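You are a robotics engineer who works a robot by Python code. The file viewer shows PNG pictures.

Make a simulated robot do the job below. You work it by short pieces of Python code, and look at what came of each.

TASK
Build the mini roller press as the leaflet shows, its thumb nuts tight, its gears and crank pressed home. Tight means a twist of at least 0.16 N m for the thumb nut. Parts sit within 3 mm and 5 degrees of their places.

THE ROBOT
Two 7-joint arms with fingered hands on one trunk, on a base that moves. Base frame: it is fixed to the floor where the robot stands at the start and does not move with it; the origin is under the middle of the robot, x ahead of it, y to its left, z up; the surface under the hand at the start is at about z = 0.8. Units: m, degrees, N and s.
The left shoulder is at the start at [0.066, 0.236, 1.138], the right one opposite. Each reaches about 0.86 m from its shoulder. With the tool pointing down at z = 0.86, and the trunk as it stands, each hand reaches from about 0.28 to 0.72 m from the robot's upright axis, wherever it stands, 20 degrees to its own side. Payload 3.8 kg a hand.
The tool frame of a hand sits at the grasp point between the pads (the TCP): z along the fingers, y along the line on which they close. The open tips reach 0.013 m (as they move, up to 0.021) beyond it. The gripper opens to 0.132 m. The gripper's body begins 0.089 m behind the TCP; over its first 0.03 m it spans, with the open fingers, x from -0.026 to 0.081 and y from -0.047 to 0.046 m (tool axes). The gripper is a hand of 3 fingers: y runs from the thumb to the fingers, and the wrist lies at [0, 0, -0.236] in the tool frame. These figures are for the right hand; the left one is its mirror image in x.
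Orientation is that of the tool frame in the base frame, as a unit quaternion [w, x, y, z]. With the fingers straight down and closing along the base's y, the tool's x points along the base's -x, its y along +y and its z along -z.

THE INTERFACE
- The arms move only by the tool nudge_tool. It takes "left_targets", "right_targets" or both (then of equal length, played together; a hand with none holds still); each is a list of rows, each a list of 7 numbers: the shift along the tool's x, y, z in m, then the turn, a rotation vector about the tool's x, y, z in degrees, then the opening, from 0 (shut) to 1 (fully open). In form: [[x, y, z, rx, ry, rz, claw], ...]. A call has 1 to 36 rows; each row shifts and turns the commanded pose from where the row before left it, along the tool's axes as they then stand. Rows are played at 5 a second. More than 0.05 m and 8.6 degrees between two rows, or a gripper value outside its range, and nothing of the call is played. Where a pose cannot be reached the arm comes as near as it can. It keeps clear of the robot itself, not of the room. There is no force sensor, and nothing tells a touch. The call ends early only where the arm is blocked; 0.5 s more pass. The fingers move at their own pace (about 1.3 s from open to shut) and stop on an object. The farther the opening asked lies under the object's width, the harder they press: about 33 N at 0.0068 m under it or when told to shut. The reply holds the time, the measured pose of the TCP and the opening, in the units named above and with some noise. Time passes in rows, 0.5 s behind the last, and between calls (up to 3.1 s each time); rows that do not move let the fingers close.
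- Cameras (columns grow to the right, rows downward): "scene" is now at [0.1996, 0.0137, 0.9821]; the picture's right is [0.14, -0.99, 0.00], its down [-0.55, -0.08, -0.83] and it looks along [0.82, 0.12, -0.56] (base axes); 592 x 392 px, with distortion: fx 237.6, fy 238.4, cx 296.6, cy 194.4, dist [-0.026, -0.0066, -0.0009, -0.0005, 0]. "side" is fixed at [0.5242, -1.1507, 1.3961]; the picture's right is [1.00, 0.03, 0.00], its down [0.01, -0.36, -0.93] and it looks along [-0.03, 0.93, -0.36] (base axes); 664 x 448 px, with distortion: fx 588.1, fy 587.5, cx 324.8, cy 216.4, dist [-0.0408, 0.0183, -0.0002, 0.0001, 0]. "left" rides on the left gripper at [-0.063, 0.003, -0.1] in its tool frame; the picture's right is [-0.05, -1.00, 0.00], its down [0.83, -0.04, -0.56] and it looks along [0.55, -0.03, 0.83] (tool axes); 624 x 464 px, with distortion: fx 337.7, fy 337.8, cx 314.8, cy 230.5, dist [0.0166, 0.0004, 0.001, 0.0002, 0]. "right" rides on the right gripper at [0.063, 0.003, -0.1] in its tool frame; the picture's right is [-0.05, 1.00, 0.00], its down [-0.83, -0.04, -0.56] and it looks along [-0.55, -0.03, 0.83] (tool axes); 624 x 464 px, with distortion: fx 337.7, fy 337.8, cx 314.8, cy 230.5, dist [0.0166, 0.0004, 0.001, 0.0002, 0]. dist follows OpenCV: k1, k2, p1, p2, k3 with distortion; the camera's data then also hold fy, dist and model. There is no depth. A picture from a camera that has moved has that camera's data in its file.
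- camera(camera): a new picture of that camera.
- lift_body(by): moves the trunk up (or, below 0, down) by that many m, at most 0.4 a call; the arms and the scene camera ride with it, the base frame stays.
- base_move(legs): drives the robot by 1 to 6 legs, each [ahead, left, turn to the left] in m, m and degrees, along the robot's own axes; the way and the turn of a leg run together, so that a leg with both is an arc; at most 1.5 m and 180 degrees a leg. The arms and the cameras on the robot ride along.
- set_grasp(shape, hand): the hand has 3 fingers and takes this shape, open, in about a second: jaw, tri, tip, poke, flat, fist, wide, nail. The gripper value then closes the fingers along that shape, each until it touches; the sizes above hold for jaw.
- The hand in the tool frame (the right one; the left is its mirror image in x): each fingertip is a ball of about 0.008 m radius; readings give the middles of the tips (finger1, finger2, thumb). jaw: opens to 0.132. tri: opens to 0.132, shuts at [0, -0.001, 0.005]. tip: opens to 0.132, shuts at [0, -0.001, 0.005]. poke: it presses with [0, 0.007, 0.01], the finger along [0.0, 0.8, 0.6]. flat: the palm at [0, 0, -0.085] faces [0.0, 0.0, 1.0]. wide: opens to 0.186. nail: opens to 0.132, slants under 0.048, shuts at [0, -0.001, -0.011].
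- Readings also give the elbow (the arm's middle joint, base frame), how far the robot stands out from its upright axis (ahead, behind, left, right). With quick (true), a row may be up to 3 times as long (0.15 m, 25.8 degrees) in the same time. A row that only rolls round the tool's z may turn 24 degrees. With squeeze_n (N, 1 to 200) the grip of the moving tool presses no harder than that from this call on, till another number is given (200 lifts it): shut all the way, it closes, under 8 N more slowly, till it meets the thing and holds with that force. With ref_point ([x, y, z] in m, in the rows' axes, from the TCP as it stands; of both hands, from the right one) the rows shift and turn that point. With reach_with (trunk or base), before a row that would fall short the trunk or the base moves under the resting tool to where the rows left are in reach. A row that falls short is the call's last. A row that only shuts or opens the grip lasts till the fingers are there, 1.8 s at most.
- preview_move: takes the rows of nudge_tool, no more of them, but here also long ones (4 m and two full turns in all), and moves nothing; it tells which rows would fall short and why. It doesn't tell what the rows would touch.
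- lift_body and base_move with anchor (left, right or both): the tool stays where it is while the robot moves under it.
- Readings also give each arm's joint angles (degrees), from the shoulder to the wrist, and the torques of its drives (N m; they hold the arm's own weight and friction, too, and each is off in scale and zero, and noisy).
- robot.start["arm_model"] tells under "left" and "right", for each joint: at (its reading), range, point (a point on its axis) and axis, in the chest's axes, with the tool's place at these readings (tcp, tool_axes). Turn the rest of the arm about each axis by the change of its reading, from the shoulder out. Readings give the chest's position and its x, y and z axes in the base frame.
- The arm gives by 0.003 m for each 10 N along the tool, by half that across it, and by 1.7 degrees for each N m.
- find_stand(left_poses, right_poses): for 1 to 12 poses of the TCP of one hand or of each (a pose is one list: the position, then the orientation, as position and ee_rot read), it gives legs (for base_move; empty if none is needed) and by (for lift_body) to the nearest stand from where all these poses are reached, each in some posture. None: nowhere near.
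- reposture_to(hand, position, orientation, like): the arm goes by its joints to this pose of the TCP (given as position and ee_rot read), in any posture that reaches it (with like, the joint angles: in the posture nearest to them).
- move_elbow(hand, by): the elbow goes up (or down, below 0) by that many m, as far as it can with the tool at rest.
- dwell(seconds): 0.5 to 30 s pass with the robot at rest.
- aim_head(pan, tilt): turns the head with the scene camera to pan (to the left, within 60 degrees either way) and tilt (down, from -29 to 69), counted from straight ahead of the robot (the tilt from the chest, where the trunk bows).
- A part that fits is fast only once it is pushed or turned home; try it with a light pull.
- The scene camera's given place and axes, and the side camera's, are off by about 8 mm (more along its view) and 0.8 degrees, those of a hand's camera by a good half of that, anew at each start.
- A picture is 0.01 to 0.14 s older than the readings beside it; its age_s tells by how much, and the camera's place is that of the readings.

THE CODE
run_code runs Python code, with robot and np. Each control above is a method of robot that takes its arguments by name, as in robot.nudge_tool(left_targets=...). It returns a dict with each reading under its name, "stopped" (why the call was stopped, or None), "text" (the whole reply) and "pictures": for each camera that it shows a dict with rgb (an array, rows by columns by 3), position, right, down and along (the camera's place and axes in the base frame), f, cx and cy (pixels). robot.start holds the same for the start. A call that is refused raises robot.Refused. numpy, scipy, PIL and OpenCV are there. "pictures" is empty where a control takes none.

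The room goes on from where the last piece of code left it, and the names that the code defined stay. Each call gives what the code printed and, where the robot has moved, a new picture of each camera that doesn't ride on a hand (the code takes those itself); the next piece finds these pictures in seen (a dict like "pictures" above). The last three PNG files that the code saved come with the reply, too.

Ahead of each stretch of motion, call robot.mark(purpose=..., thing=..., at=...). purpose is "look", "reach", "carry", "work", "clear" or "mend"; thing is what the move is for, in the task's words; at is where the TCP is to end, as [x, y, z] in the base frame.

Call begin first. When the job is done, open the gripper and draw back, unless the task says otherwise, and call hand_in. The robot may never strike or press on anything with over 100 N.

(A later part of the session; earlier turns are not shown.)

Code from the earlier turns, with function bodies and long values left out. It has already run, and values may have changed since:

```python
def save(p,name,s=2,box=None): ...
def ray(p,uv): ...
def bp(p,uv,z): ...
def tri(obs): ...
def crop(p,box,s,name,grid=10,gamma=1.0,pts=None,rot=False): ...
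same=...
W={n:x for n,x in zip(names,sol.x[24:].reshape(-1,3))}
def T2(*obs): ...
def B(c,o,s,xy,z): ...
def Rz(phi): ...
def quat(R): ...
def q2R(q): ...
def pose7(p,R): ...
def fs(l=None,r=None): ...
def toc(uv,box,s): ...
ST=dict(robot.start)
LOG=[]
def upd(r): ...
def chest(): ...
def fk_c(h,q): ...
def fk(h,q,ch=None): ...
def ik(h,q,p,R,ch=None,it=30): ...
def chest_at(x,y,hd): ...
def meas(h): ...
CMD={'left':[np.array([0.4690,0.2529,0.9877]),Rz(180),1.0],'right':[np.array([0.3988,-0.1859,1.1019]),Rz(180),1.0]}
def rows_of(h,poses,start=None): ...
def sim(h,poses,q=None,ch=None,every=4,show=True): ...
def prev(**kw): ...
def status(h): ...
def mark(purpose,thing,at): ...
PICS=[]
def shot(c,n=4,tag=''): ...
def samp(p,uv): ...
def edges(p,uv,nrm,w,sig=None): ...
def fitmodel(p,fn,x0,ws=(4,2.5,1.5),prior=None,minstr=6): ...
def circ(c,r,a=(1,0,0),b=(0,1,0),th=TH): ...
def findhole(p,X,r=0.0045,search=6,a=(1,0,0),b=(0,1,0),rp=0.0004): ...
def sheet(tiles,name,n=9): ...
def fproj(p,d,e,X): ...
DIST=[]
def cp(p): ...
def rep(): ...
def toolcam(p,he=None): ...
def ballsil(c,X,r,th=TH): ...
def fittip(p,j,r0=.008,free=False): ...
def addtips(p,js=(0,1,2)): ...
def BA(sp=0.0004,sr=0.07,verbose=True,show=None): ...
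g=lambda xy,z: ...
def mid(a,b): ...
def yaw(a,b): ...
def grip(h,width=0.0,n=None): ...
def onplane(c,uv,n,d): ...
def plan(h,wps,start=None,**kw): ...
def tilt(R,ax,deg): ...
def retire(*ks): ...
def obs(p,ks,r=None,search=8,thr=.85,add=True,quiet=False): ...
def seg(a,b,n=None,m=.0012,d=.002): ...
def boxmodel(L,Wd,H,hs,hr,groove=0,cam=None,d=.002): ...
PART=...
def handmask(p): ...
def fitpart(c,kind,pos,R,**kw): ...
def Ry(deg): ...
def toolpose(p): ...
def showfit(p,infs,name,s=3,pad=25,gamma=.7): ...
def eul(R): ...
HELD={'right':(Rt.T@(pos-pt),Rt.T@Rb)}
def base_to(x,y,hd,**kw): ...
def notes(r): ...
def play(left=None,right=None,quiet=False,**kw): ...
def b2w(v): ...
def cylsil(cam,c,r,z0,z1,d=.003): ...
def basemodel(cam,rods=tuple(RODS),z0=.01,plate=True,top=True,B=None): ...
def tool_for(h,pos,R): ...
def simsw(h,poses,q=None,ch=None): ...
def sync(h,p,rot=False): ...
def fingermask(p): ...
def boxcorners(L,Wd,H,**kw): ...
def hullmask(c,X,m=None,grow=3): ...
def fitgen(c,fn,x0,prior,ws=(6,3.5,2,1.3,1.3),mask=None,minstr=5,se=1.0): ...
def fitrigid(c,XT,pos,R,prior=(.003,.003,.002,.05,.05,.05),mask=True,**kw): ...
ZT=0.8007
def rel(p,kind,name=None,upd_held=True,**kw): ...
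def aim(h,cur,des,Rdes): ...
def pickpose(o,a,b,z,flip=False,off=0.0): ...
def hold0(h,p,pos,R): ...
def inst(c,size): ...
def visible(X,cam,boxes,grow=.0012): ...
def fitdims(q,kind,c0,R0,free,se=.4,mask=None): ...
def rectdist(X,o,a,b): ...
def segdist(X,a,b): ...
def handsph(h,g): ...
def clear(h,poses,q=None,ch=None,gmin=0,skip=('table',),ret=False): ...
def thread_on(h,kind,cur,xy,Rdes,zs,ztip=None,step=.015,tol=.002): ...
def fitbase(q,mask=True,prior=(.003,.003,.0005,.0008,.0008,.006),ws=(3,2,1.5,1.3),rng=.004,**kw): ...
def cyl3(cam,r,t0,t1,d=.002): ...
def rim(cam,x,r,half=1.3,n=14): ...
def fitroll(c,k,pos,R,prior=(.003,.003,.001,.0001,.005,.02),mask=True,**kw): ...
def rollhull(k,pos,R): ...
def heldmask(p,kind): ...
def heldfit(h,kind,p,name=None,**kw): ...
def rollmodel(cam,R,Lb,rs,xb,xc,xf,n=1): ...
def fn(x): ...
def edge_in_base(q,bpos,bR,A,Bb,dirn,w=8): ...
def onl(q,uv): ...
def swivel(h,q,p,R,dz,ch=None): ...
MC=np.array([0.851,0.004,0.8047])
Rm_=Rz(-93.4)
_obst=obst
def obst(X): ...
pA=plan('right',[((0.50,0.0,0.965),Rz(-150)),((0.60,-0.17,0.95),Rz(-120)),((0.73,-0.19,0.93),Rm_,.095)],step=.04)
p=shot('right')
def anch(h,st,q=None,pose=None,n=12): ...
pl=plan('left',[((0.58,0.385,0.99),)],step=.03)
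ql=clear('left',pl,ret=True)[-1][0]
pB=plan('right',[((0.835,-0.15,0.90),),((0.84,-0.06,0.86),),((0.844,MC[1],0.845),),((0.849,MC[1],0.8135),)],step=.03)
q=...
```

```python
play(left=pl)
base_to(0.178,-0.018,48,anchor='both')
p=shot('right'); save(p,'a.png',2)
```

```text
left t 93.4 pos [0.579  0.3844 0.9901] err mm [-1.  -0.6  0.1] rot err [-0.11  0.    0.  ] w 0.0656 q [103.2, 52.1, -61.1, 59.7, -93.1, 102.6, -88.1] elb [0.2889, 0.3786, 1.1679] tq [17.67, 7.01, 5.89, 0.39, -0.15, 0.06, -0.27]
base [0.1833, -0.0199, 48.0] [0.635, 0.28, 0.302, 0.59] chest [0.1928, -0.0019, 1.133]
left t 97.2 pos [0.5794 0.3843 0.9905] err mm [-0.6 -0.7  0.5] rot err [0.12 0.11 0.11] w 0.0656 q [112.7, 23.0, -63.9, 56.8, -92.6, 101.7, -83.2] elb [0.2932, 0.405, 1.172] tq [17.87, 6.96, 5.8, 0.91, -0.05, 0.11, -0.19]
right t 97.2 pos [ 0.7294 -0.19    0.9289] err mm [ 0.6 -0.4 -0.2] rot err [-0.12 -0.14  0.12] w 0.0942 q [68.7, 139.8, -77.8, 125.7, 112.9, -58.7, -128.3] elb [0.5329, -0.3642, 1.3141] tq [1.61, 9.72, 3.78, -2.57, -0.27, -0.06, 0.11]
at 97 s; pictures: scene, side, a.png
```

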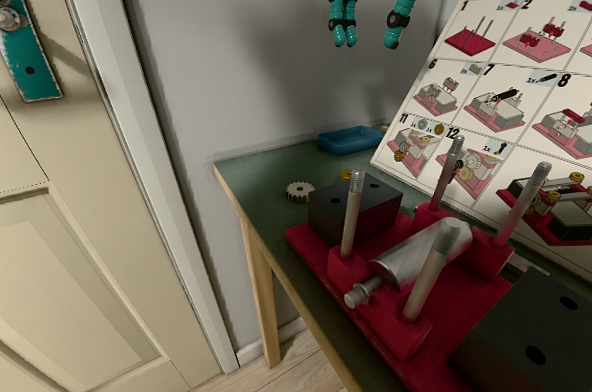

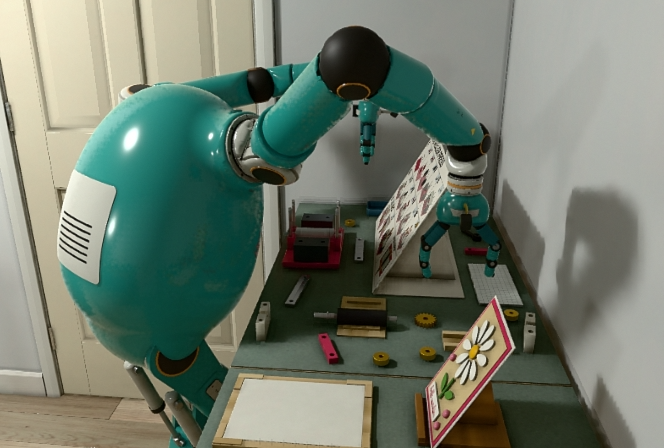

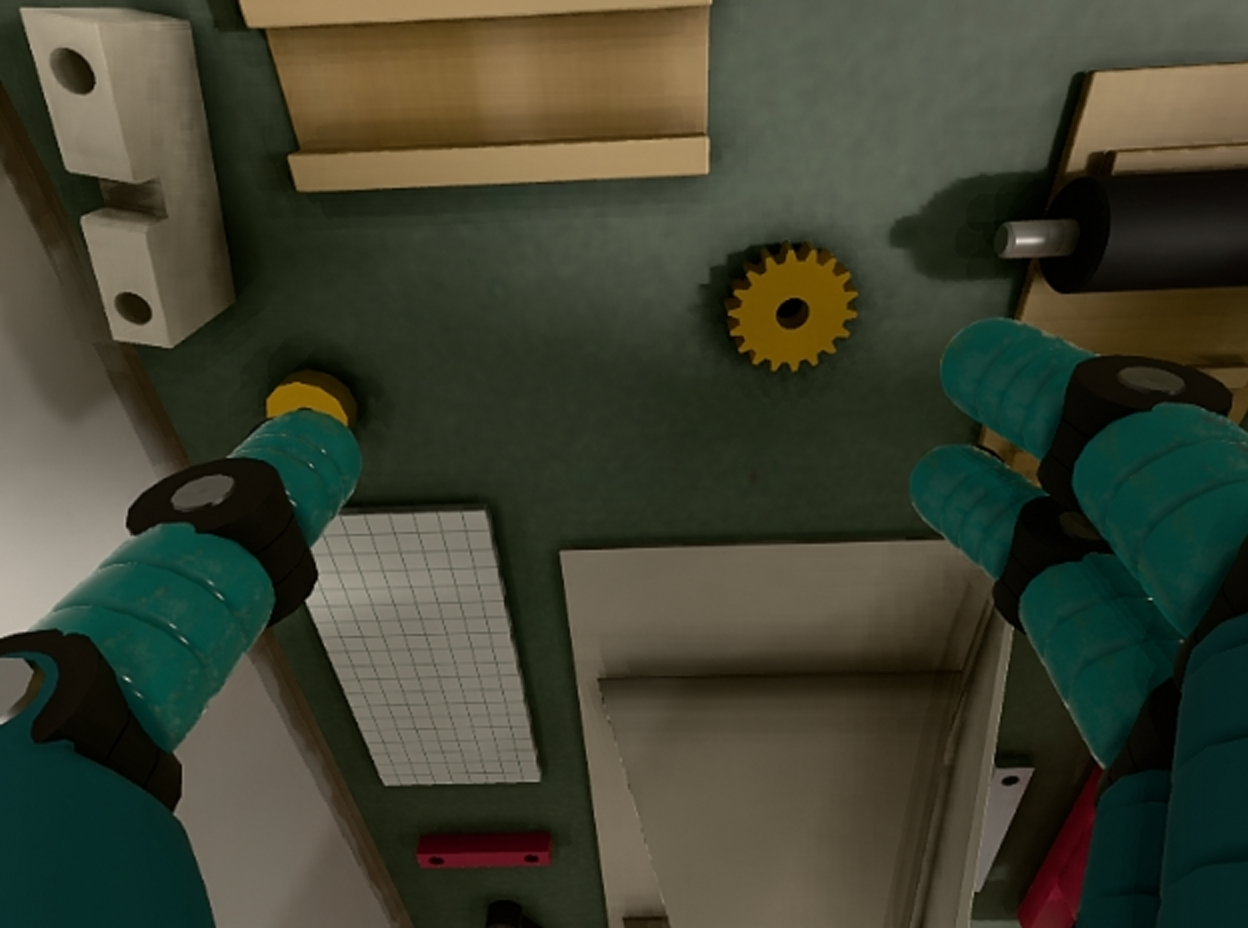

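```python
p=PICS[-1]; obs(p,['gB','w2L','w2R','s2R']); obs(PICS[-2],['gB','w2L','w2R','s2R'],quiet=True); BA(0.0005,0.1,verbose=False)
sc=shot('scene',8); crop(sc,(365,90,530,215),7,'a.png',grid=0)
def matmodel(cam,L,Wd,H,d=.004):
    x,y=L/2,Wd/2; S=[]
    for s in(-1,1):
        S+=[seg((-x,s*y,0),(x,s*y,0),d=d),seg((s*x,-y,0),(s*x,y,0),d=d)]
        if cam[0]*s>x+.03: S.append(seg((s*x,-y,-H),(s*x,y,-H),d=d))
        if cam[1]*s>y+.04: S.append(seg((-x,s*y,-H),(x,s*y,-H),d=d))
    return np.vstack([s[0] for s in S]),np.vstack([s[1] for s in S])
R0=Ry(-93.4)
for i in (-2,-3):
    pp=PICS[i]; q=cp(pp); cam=R0.T@(q['position']-MC)
    def fn(x):
        X,T=matmodel(cam,x[3],x[4],x[5],d=.0041); X=X; R1=Ry(np.degrees(x[2]))@R0; return np.array([MC[0]+x[0],MC[1]+x[1],ZT+x[5]])+X@R1.T,T@R1.T
    n0=len(fn([0,0,0,.19,.087,.0045])[0])
    def fn2(x):
        X,T=matmodel(cam,.19,.087,.0045); X=X*[x[3]/.19,x[4]/.087,x[5]/.0045]; R1=Ry(np.degrees(x[2]))@R0; return np.array([MC[0]+x[0],MC[1]+x[1],ZT+x[5]])+X@R1.T,T@R1.T
    x,inf=fitgen(q,fn2,[0,0,0,.19,.087,.0045],[.003,.003,.02,.003,.003,.001],mask=fingermask(pp),ws=(3,2,1.3,1),se=.5); print(MC[:2]+x[:2],np.degrees(x[2])-93.4,x[3:]*1000,inf['inl'])
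showfit(q,[inf],'b.png',6)
sync('right',p,rot=True)
pB=plan('right',[((0.825,-0.15,0.90),),((0.838,-0.06,0.865),),((0.843,MC[1],0.845),)],step=.03)
o=clear('right',pB,ret=True); print(np.array([a[0] for a in o]).round()); prev(right=pB)
```

```text
62 gB dpx [-0.5 -1.1] dmm [ 0.3 -0.8] r 5.21 inl 1.00
62 w2L dpx [ 0.7 -1.2] dmm [-0.7 -0.6] r 4.62 inl 1.00
62 w2R dpx [ 0.3 -1. ] dmm [-0.4 -0.4] r 4.61 inl 1.00
62 s2R dpx [ 0.2 -0.6] dmm [-0.  -1.1] r 4.16 inl 1.00
[0.8527 0.0086] -93.50796088080124 [194.8033  90.0799   0.4992] 0.8546511627906976
[0.8523 0.0087] -94.01207255635062 [195.0843  90.6381   0.4976] 0.8448275862068966
sync right [-0.   0.7  0.6] [-0.   -0.17  0.2 ]
right n 12 ikerr 0.0001 q end [  73.   94.  -68.   94.   97.  -72. -111.] elbow [ 0.699 -0.244  1.169] {'hand-prop': (18, 11), 'hand-backwall': (10, 11), 'arm-leaflet': (31, 11), 'arm-backwall': (44, 11)}
[[  68.  137.  -77.  123.  113.  -59. -128.]
 [  68.  133.  -76.  119.  112.  -60. -128.]
 [  68.  128.  -75.  113.  112.  -61. -128.]
 [  68.  124.  -74.  109.  111.  -63. -128.]
 [  68.  119.  -73.  105.  109.  -64. -127.]
 [  68.  115.  -71.  103.  107.  -65. -124.]
 [  68.  111.  -70.  102.  105.  -67. -120.]
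 [  69.  106.  -69.  100.  103.  -68. -117.]
 [  70.  102.  -68.   98.  100.  -70. -115.]
 [  72.   98.  -68.   96.   98.  -71. -112.]
 [  73.   95.  -68.   95.   97.  -72. -111.]
 [  73.   94.  -68.   94.   97.  -72. -111.]]
every row is in reach
at 97 s; pictures: scene, side, a.png, b.png
```

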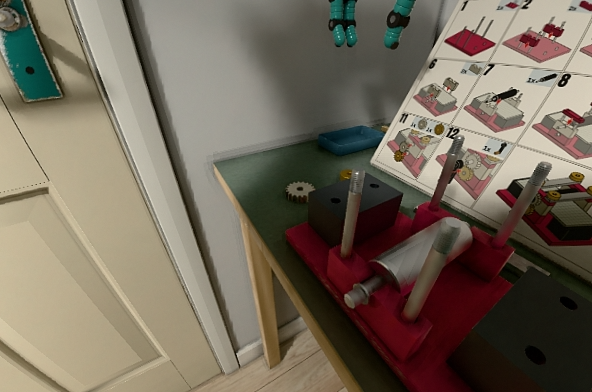

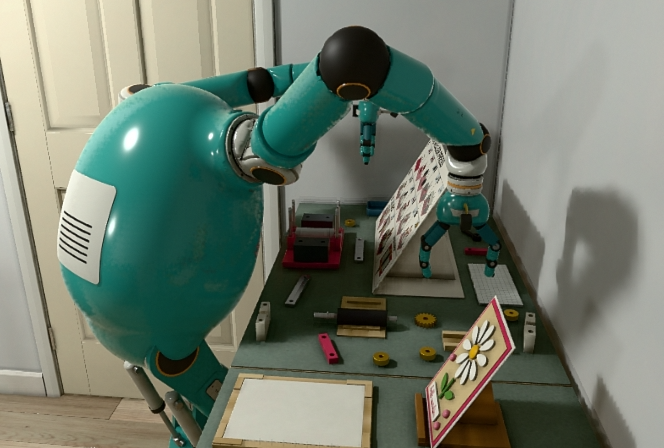

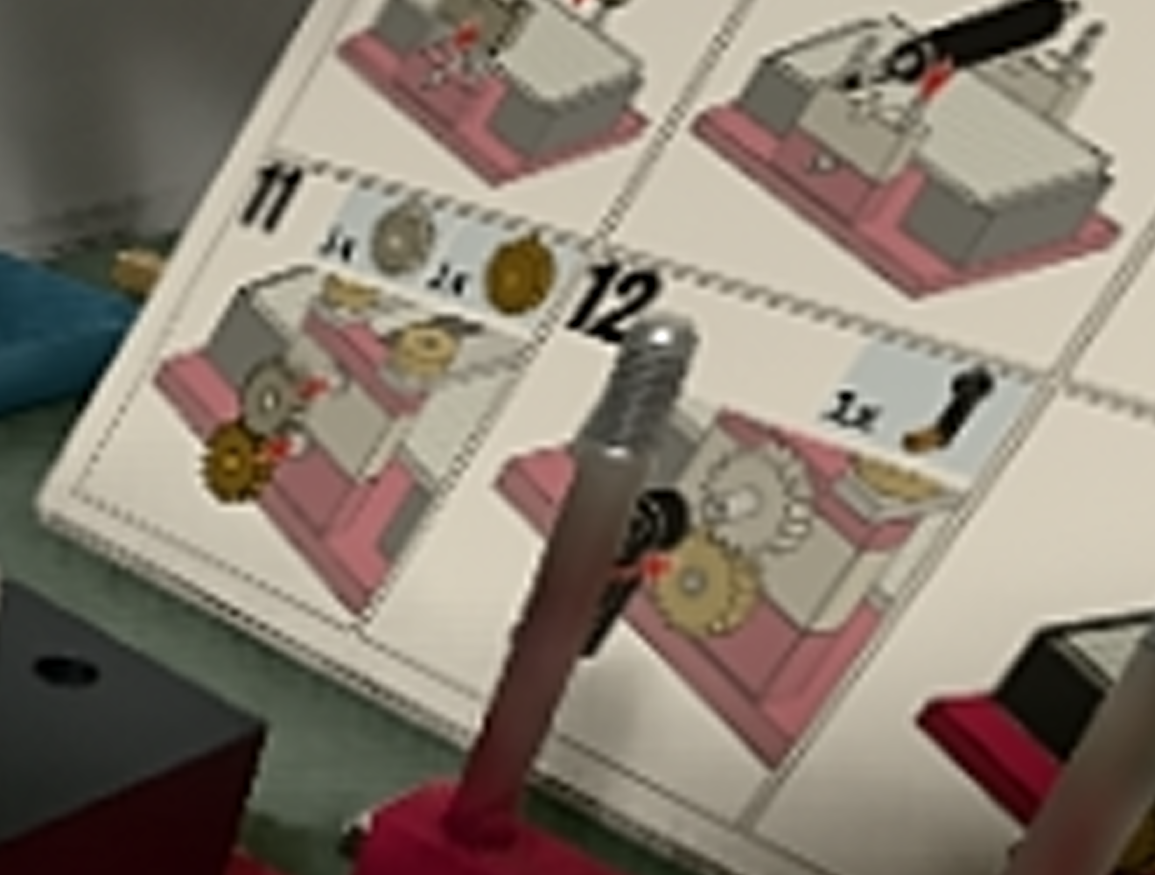

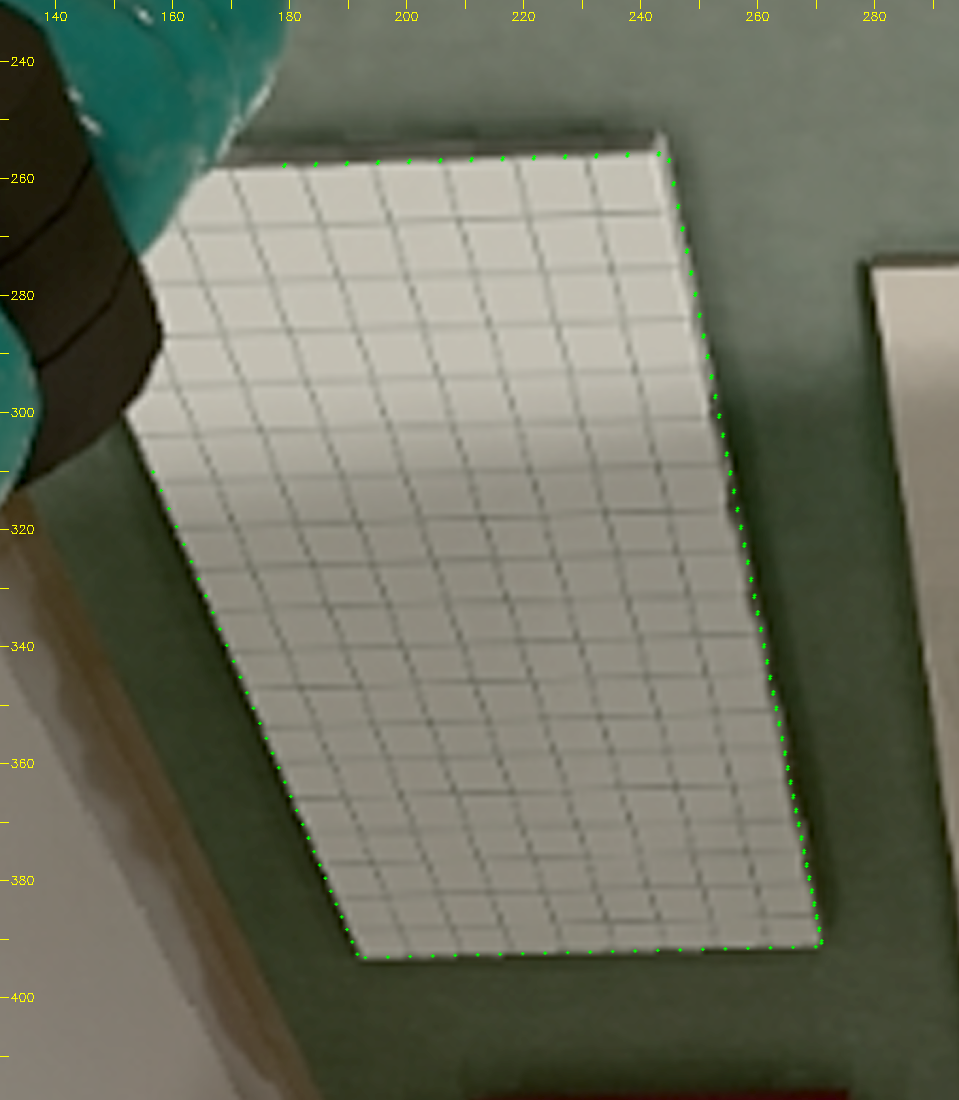

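```python
play(right=pB[:6]); clear('right',pB[6:])
```

```text
right t 98.9 pos [ 0.8303 -0.1165  0.8863] err mm [ 0.4 -0.6 -0.4] rot err [-0.19  0.11 -0.07] w 0.0942 q [67.1, 115.2, -70.4, 103.3, 107.5, -65.5, -123.7] elb [0.6418, -0.3168, 1.2393] tq [5.59, 13.64, 4.37, -1.57, -0.29, 0.09, 0.08]
right n 6 ikerr 0.0001 q end [  72.   94.  -67.   94.   97.  -72. -111.] elbow [ 0.699 -0.244  1.168] {'hand-prop': (18, 5), 'hand-backwall': (10, 5), 'arm-leaflet': (30, 5), 'arm-backwall': (44, 5)}
at 99 s; pictures: scene, side
```

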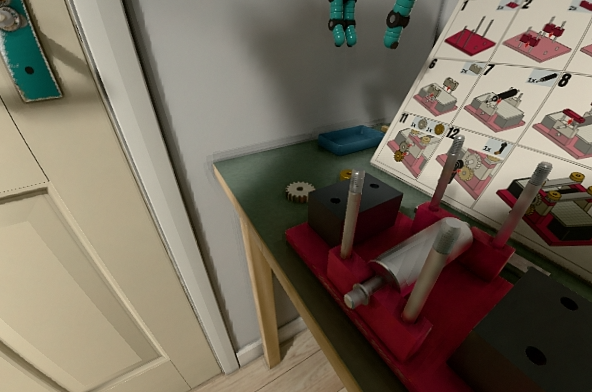

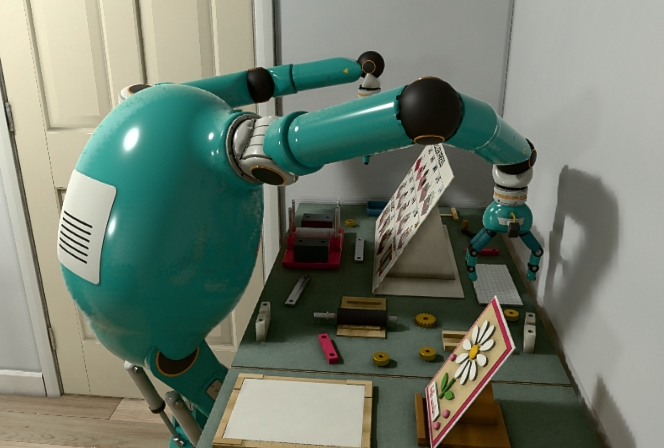

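```python
p1_=shot('right'); save(p1_,'a.png',2)
play(right=pB[6:]); p=shot('right',6); save(p,'b.png',2)
```

```text
right t 100.4 pos [0.8441 0.0048 0.8422] err mm [ 1.1  0.8 -2.8] rot err [-0.19  0.11 -0.07] w 0.0942 q [71.4, 93.7, -65.8, 93.8, 96.3, -73.0, -110.5] elb [0.6992, -0.2469, 1.166] tq [8.79, 13.22, 4.88, 0.11, -0.33, 0.04, 0.09]
at 100 s; pictures: scene, side, a.png, b.png
```

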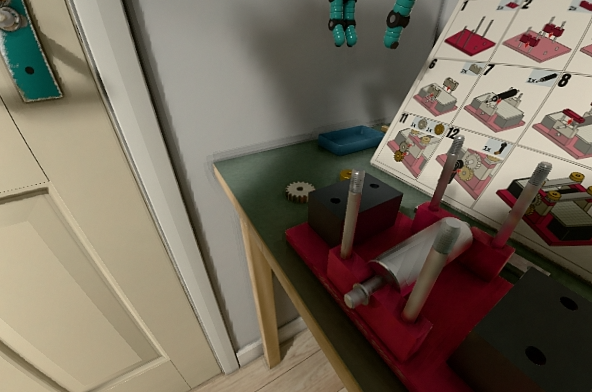

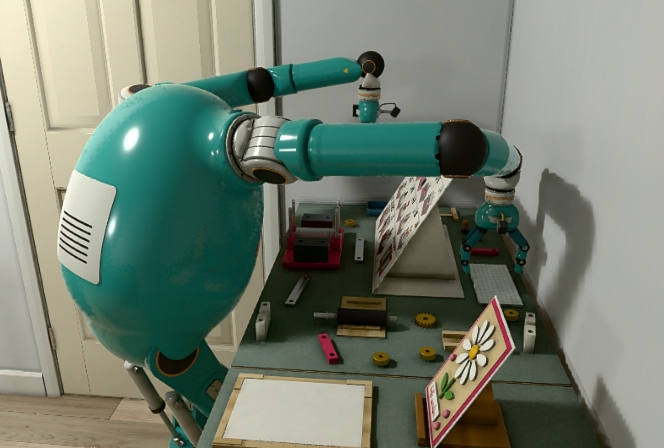

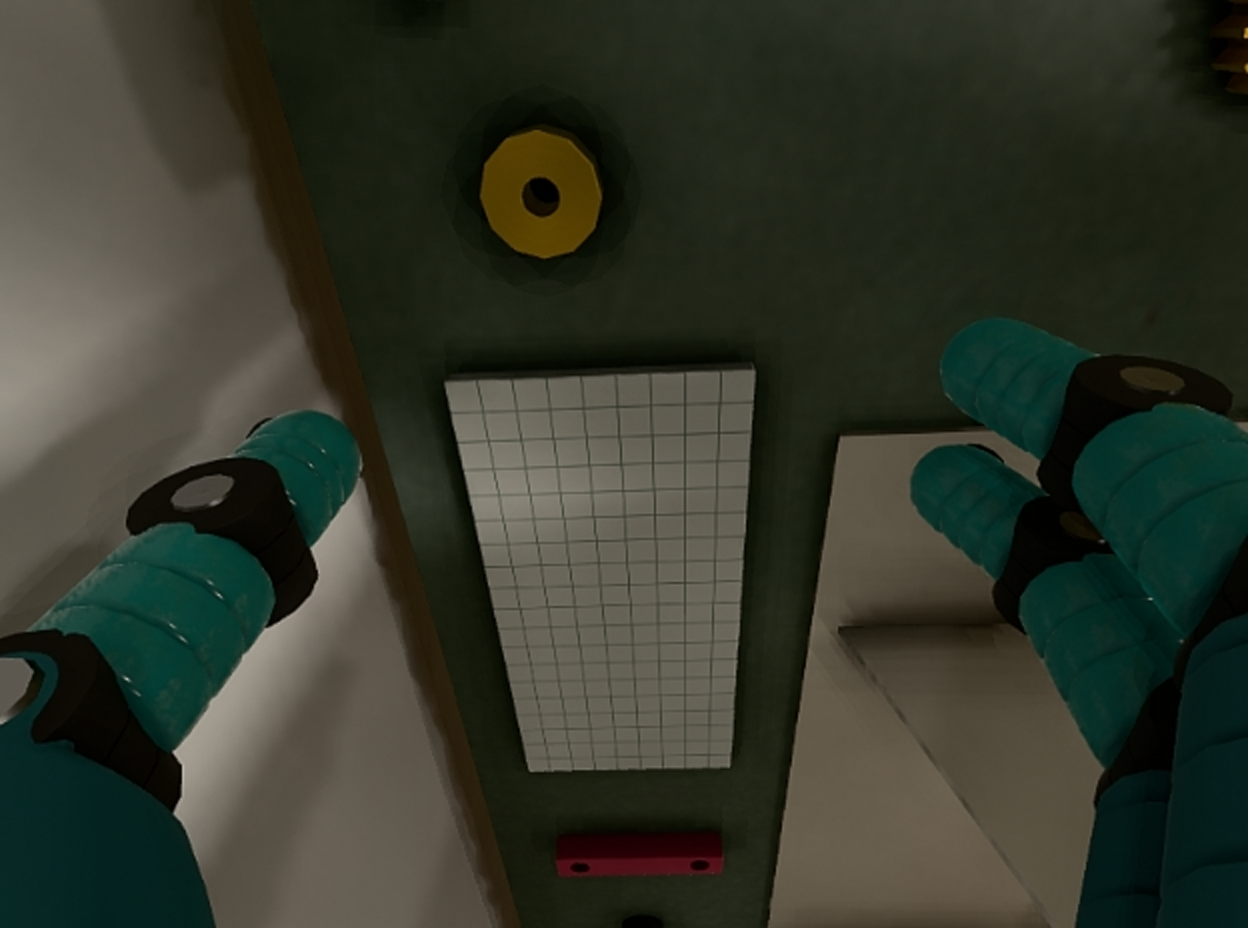

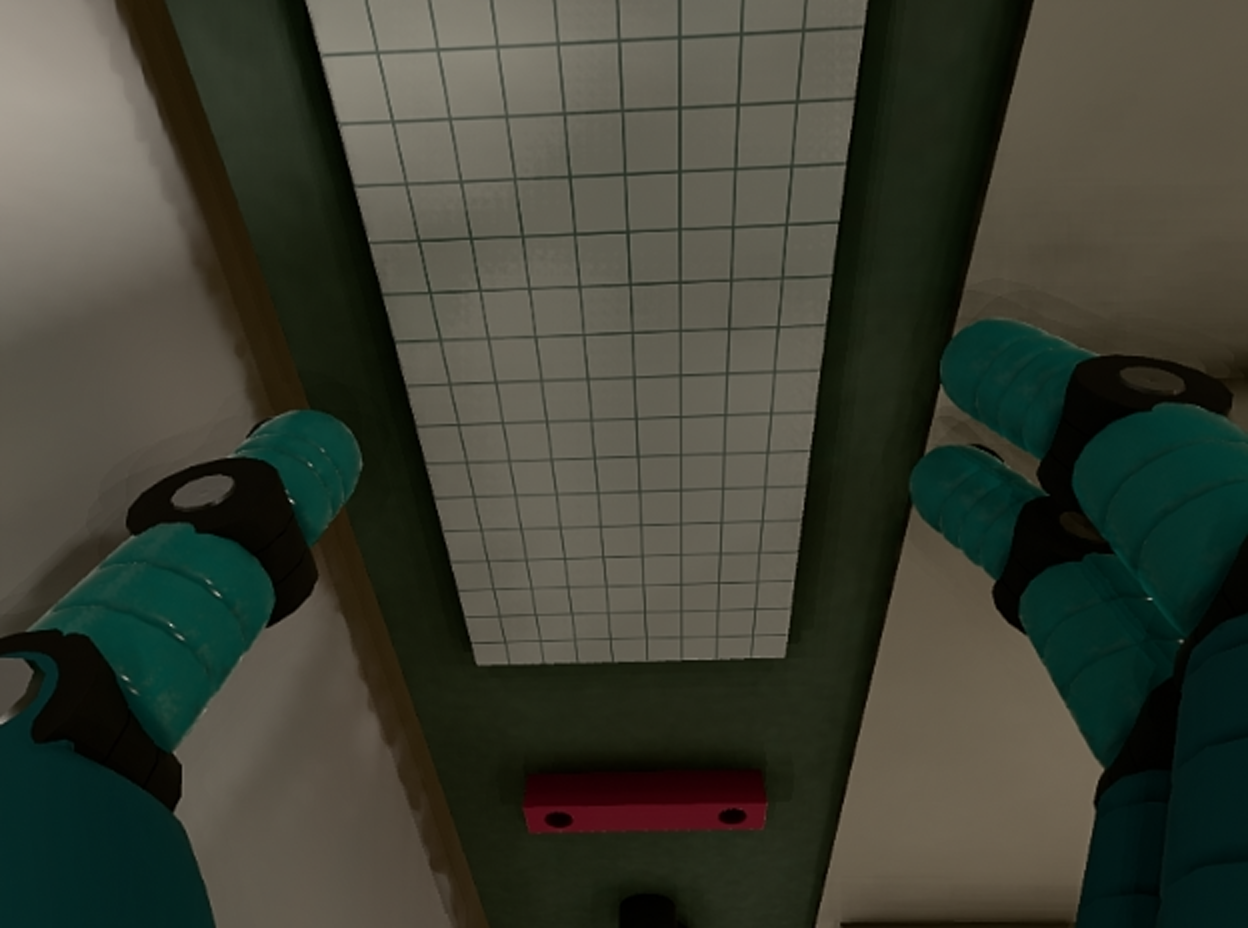

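```python
pa,pb=PICS[-2],PICS[-1]
W['k2N']=bp(cp(pb),(366,408),W['k1L'][2]); W['k2F']=bp(cp(pb),(279,409.5),W['k1L'][2]); same[[i for i,g in enumerate(same) if 'k1L' in g][0]]+=['k2N','k2F']; DIST.append(('k2N','k2F',.058))
for pp in (pb,pa,PICS[62],PICS[61]): obs(pp,['k2N','k2F']+(['n3'] if pp is pa else []),search=4)
BA(0.0005,0.1,show=4)
qa,qb=cp(pa),cp(pb)
crop(qa,(210,170,390,200),7,'a.png',gamma=.5)
for nm,ua,ub in [('FL',(264,385.5),(238,332)),('NL',(365.3,383.5),(392.5,328))]: print(nm,tri([(qa,ua),(qb,ub)]))
R0=Ry(-93.4); MC=np.array([0.8515,0.005,0.806])
for pp in (pa,pb):
    q=cp(pp)
    for zt in (.8052,.8062,.8072):
        def fn2(x):
            X,T=matmodel(np.zeros(3),.19,.088,.005); X=X*[x[3]/.19,x[4]/.088,1]; R1=Ry(np.degrees(x[2]))@R0; return np.array([MC[0]+x[0],MC[1]+x[1],zt])+X@R1.T,T@R1.T
        x,inf=fitgen(q,fn2,[0,0,0,.19,.088],[.003,.003,.02,.003 if pp is pa else .0001,.003],mask=fingermask(pp),ws=(6,3,2,1.3),se=.5); print(pp['id'],zt,MC[:2]+x[:2],np.round(np.degrees(x[2])-93.4,2),x[3:]*1000,inf['inl'])
print(toolpose(pb)[0],CMD['right'][0],pb['tips'])
```

```text
65 k2N dpx [-0.2 -0.2] dmm [ 0.1 -0.2] r 4.47 inl 1.00
65 k2F dpx [-0.1  0.1] dmm [0.1 0.1] r 4.57 inl 1.00
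64 k2N dpx [-0.6  0.1] dmm [0.6 0.1] r 4.42 inl 1.00
64 k2F dpx [-0.6  0.3] dmm [0.7 0.5] r 4.36 inl 1.00
64 n3 dpx [-1.2 -0.2] dmm [ 0.6 -0.2] r 4.28 inl 1.00
62 k2N dpx [-0.4 -0.1] dmm [ 0.4 -0.2] r 4.16 inl 1.00
62 k2F dpx [-0.1  0. ] dmm [0.2 0.1] r 4.27 inl 1.00
61 k2N dpx [-0.6  0. ] dmm [ 0.7 -0.1] r 4.33 inl 1.00
61 k2F dpx [-0.3  0.1] dmm [0.4 0.1] r 4.24 inl 1.00
cost 115.13661883442646
scene [  0.4   4.1 -17.2] [ 0.07 -0.22  0.19] sd [0.7 0.7 0.6] [0.12 0.11 0.1 ]
side [ 1.8  4.7 -5.5] [ 0.53 -0.28  0.02] sd [1.5 1.4 1.3] [0.11 0.12 0.11]
left [ 3.3  5.3 -7.5] [-0.2  -0.18 -0.05] sd [0.3 0.3 0.3] [0.11 0.08 0.07]
right [-1.7 -4.3  9.6] [-0.28  0.11 -0.19] sd [0.2 0.1 0.2] [0.04 0.05 0.04]
left tips rms 0.91
right tips rms 1.44
61 right 6 rms 0.06 [-0.09  0.37  0.33] [ 0.006 -0.049 -0.044] []
62 right 6 rms 0.04 [-0.12  0.33  0.38] [ 0.021 -0.038 -0.027] []
64 right 3 rms 0.03 [-0.23  0.18 -0.13] [-0.005  0.034 -0.026] []
65 right 2 rms 0.01 [0.18 0.01 0.04] [ 0.006 -0.021 -0.025] []
FL (array([0.8993, 0.0936, 0.8071]), [array([ 0., -0.]), array([-0.1,  0. ])])
NL (array([0.8119, 0.099 , 0.8073]), [array([-0.3, -0.2]), array([0.5, 0.3])])
64 0.8052 [0.8499 0.0038] -93.63 [191.827   88.7332] 1.0
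64 0.8062 [0.8498 0.0027] -93.63 [190.7233  88.2199] 1.0
64 0.8072 [0.8497 0.0017] -93.63 [189.6194  87.7065] 1.0
65 0.8052 [0.8502 0.0041] -93.58 [189.9995  88.6501] 1.0
65 0.8062 [0.85   0.0029] -93.56 [189.9988  87.943 ] 1.0
65 0.8072 [0.8499 0.0017] -93.58 [189.9981  87.2557] 1.0
[0.8441 0.0048 0.8445] [0.843 0.004 0.845] [[ 0.0117  0.0565  0.0051]
 [-0.0117  0.0549  0.0052]
 [ 0.0005 -0.0563  0.0038]]
at 100 s; pictures: a.png
```

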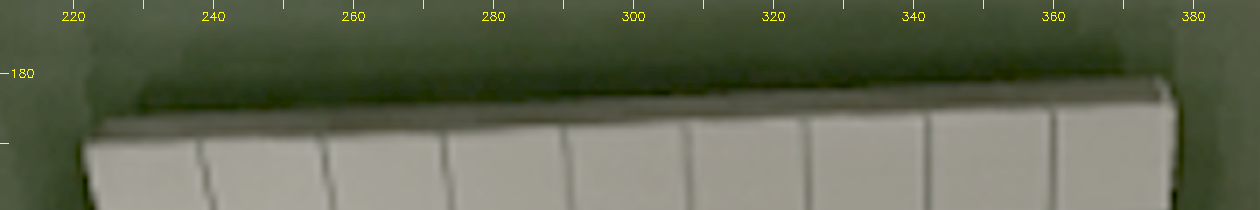

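```python
PART['mat']=dict(L=.190,Wd=.088,H=.006,hs=0,hr=0)
MC=np.array([0.8499,0.0023,0.8067]); Rm_=Rz(-93.6); sync('right',pb,rot=True)
tg=np.array([0.8493,0.0023,0.8130])
ps=plan('right',[(tg+[0,0,.016],Rm_),(tg,Rm_)],step=.008,blend=.004); clear('right',ps)
t0=np.array(ST['right_joint torques']); play(right=ps); p=shot('right',6); save(p,'a.png',2); print(np.array(ST['right_joint torques'])-t0,p['tips'],toolpose(p)[0])
def fitmat(c,pos,R,mask,prior=(.003,.003,.002,.02,.02,.02),**kw):
    return fitrigid(c,matmodel(np.zeros(3),.19,.088,.006,d=.003),pos,R,prior=prior,mask=mask,**kw)
pos,R_,inf=fitmat(cp(p),MC,Ry(-93.6),fingermask(p),prior=(.003,.0002,.002,.002,.002,.02)); print(pos,eul(R_),inf['inl'])
```

```text
sync right [ 1.1  0.8 -0.5] [-0.12  0.06 -0.04]
right n 7 ikerr 0.0001 q end [  69.   91.  -67.   91.   95.  -69. -112.] elbow [ 0.703 -0.238  1.152] {'hand-prop': (15, 6), 'hand-backwall': (4, 3), 'arm-leaflet': (24, 6), 'arm-backwall': (37, 6)}
right t 102.0 pos [0.8479 0.0009 0.8144] err mm [-1.4 -1.4  1.4] rot err [0.08 0.08 0.04] w 0.0943 q [69.6, 91.1, -69.0, 90.7, 95.9, -68.7, -111.8] elb [0.7033, -0.2392, 1.1541] tq [8.61, 12.21, 4.17, -0.12, -0.31, -0.12, 0.03]
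[-0.18 -1.01 -0.71 -0.23  0.02 -0.16 -0.06] [[ 0.0117  0.0565  0.0051]
 [-0.0117  0.0549  0.0052]
 [ 0.0005 -0.0563  0.0038]] [0.8493 0.0013 0.8142]
[0.8504 0.0024 0.8061] [-93.4    0.03  -0.01] 1.0
at 102 s; pictures: scene, side, a.png
```

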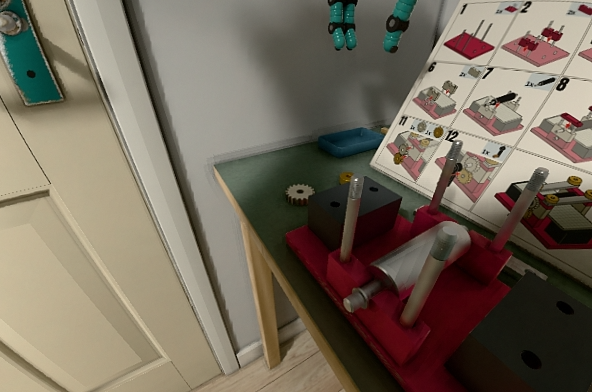

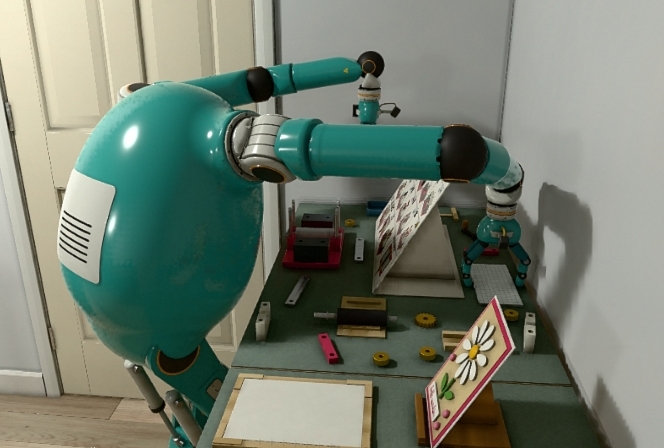

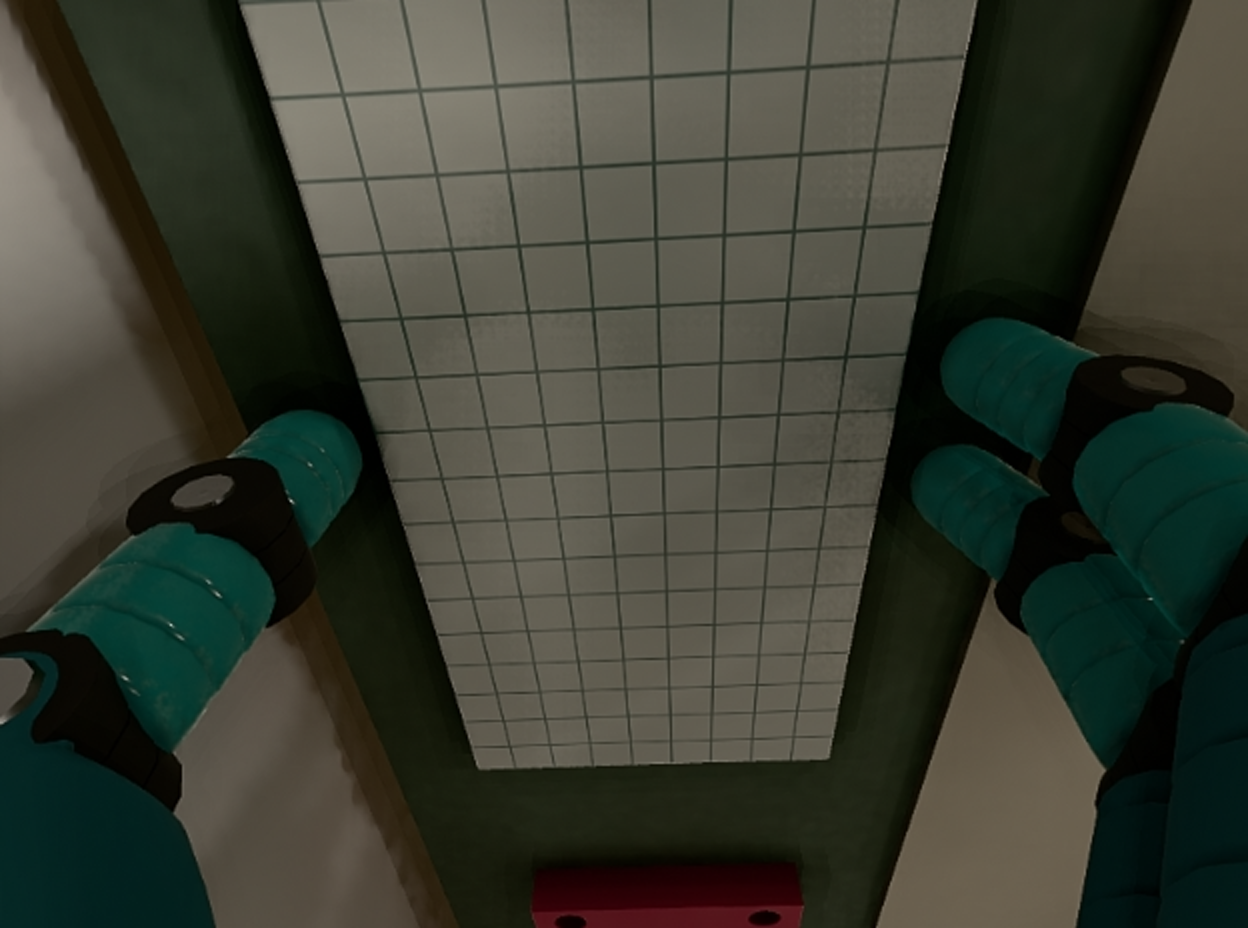

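```python
print([(l['time'],l['chest position'],l['chest axes'][2][0],l['trunk travel left (down, up)']) for l in LOG[-4:]])
p0,R0,g=CMD['right']
play(right=[(p0-[0,0,.001],R0,g)]); grip('right',0,10); status('right')
p=shot('right',6); hold0('right',p,pos,R_)
def heldmat(p,name=None):
    c=toolcam(p); pos,R,inf=fitmat(c,*HELD['right'],fingermask(p),ws=(8,5,3,2,1.3)); HELD['right']=(pos,R); print('held',np.round(pos*1000,2),eul(np.diag([1,-1,-1.])@R),'inl %.2f'%inf['inl'])
    if name: showfit(c,[inf],name,2,pad=100)
heldmat(p,'a.png')
```

```text
[(97.2, [0.1928, -0.0019, 1.133], 0.222, [-0.429, 0.053]), (98.9, [0.193, -0.0016, 1.133], 0.2221, [-0.429, 0.053]), (100.4, [0.1929, -0.0017, 1.133], 0.2221, [-0.429, 0.053]), (102.0, [0.1913, -0.0022, 1.1356], 0.2158, [-0.429, 0.053])]
right t 102.3 pos [0.8481 0.001  0.8142] err mm [-1.2 -1.3  2.2] rot err [0.09 0.24 0.11] w 0.0942 q [69.7, 91.0, -69.0, 90.5, 95.9, -68.8, -112.0] elb [0.7025, -0.2357, 1.1543] tq [7.45, 10.96, 3.88, -0.33, -0.26, 0.2, 0.07]
width 0.0853 tips [[0.0127, 0.0499, 0.0055], [-0.0118, 0.0499, 0.0059], [0.0002, -0.0562, 0.0037]]
right t 103.2 pos [0.8469 0.0016 0.8131] err mm [-2.4 -0.7  1.1] rot err [-0.07  0.41  0.11] w 0.0853 q [69.6, 90.9, -69.0, 90.5, 96.1, -68.8, -112.0] elb [0.7025, -0.2357, 1.1543] tq [7.74, 12.54, 4.21, -1.6, -0.65, 0.21, 0.06]
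held [-1.27 -1.41  7.44] [ 0.01 -0.13  0.25] inl 0.96
at 103 s; pictures: scene, side, a.png
```

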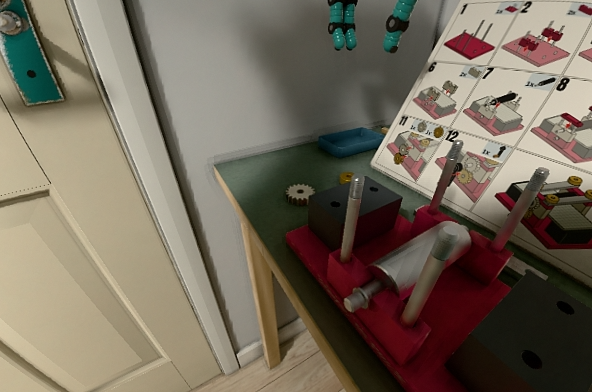

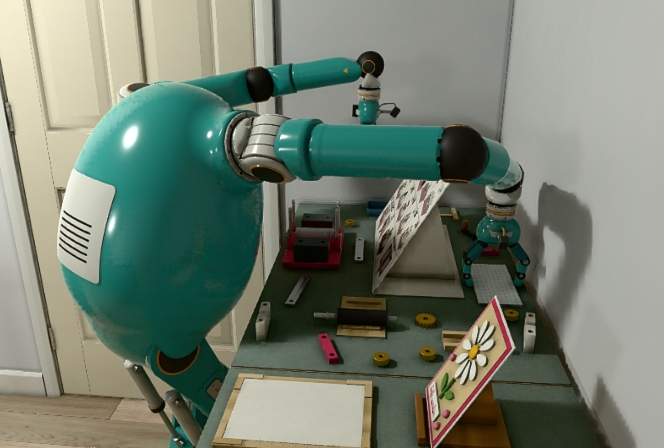

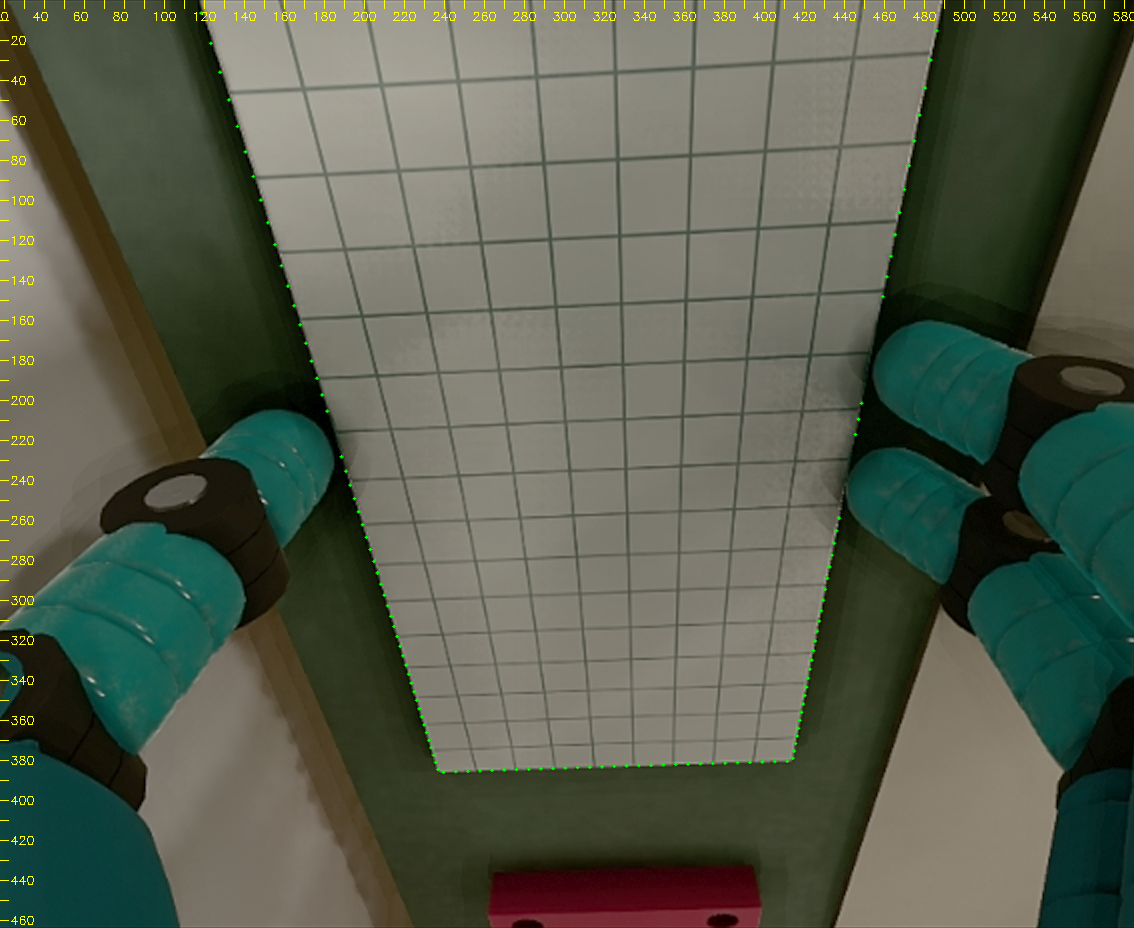

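```python
p0,R0,g=CMD['right']
play(right=[(p0+[0,0,.0007],R0,0)]*3,squeeze_n=12); print(ST['right_fingertips'])
p=shot('right',6); heldmat(p,'a.png')
```

```text
right t 104.2 pos [0.8498 0.001  0.8133] err mm [ 0.5 -1.3  0.6] rot err [0.01 0.32 0.11] w 0.0797 q [69.7, 90.9, -68.9, 90.3, 96.1, -69.0, -112.1] elb [0.7025, -0.2357, 1.1543] tq [8.27, 12.76, 4.29, -0.12, -0.47, 0.28, 0.1]
[[0.0121, 0.047, 0.0052], [-0.0121, 0.0463, 0.0061], [-0.0001, -0.0531, 0.0041]]
held [-1.14 -2.69  8.16] [-0.08  0.02  0.37] inl 1.00
at 104 s; pictures: scene, side, a.png
```

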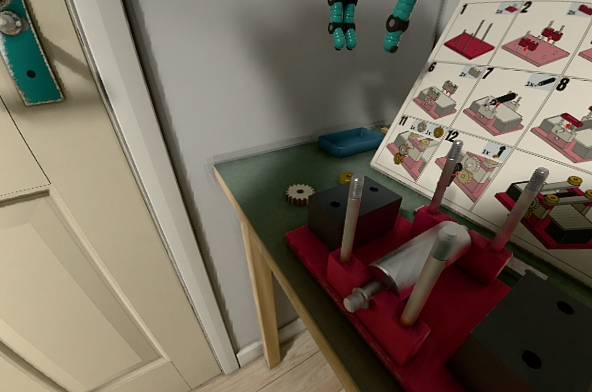

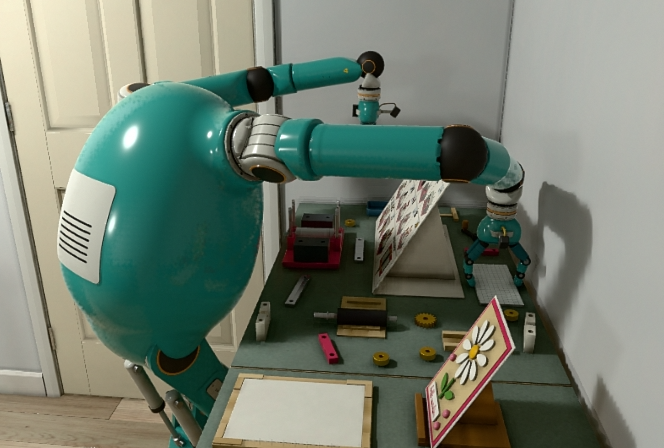

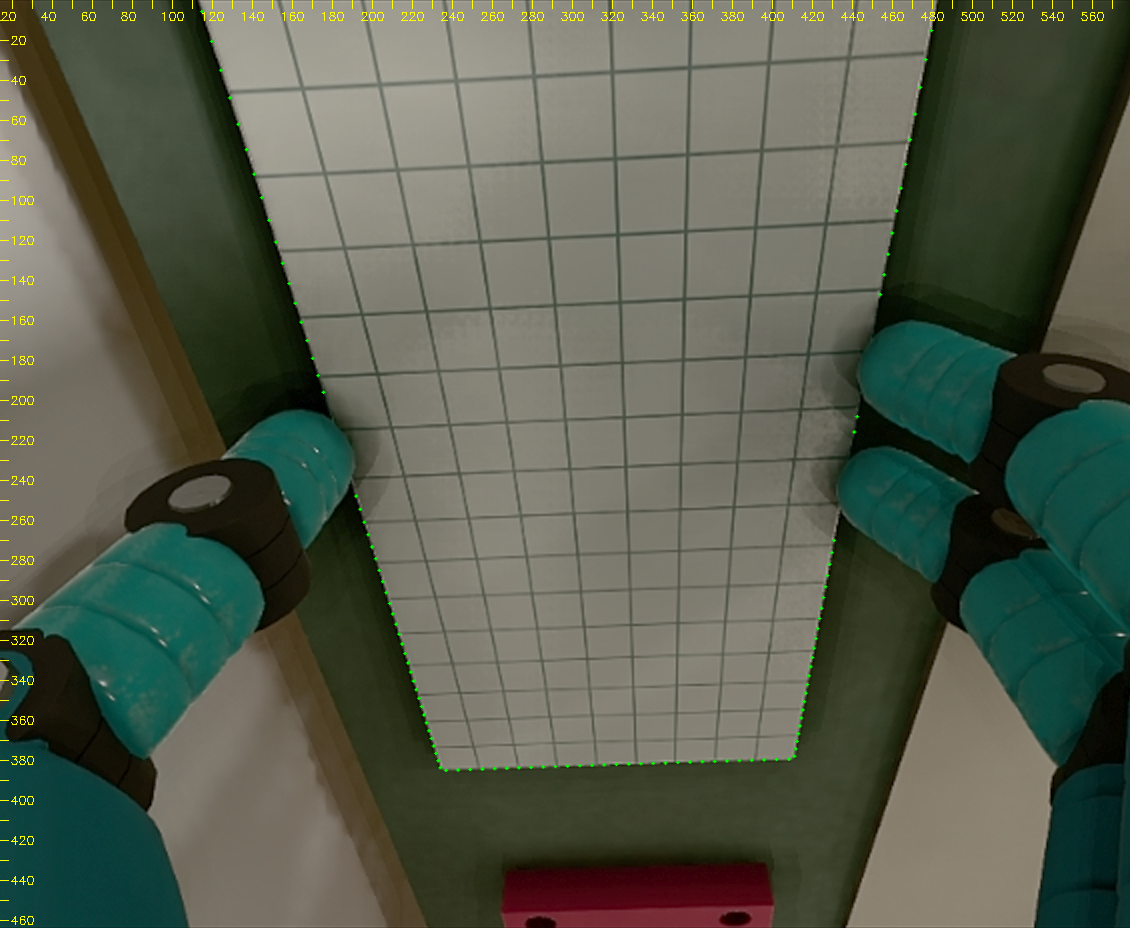

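```python
mark('carry','mat',b2w((0,0,.057)))
p0,R0,g=CMD['right']
play(right=plan('right',[(p0+[-.002,0,.014],)],step=.005)); print(ST['right_fingertips'])
p=shot('right',6); heldmat(p,'a.png')
```

```text
right t 105.7 pos [0.8464 0.0015 0.8274] err mm [-0.9 -0.8  0.7] rot err [ 0.08 -0.08  0.04] w 0.0497 q [70.4, 92.1, -68.2, 91.9, 96.2, -70.2, -111.4] elb [0.7031, -0.2407, 1.1611] tq [9.17, 13.28, 5.03, -0.49, -0.21, 0.03, 0.08]
[[0.0121, 0.0304, 0.0052], [-0.0128, 0.0306, 0.0052], [0.001, -0.0349, 0.0041]]
held [-0.47 -2.57 12.75] [ 0.98 -1.21  0.29] inl 0.35
at 106 s; pictures: scene, side, a.png
```

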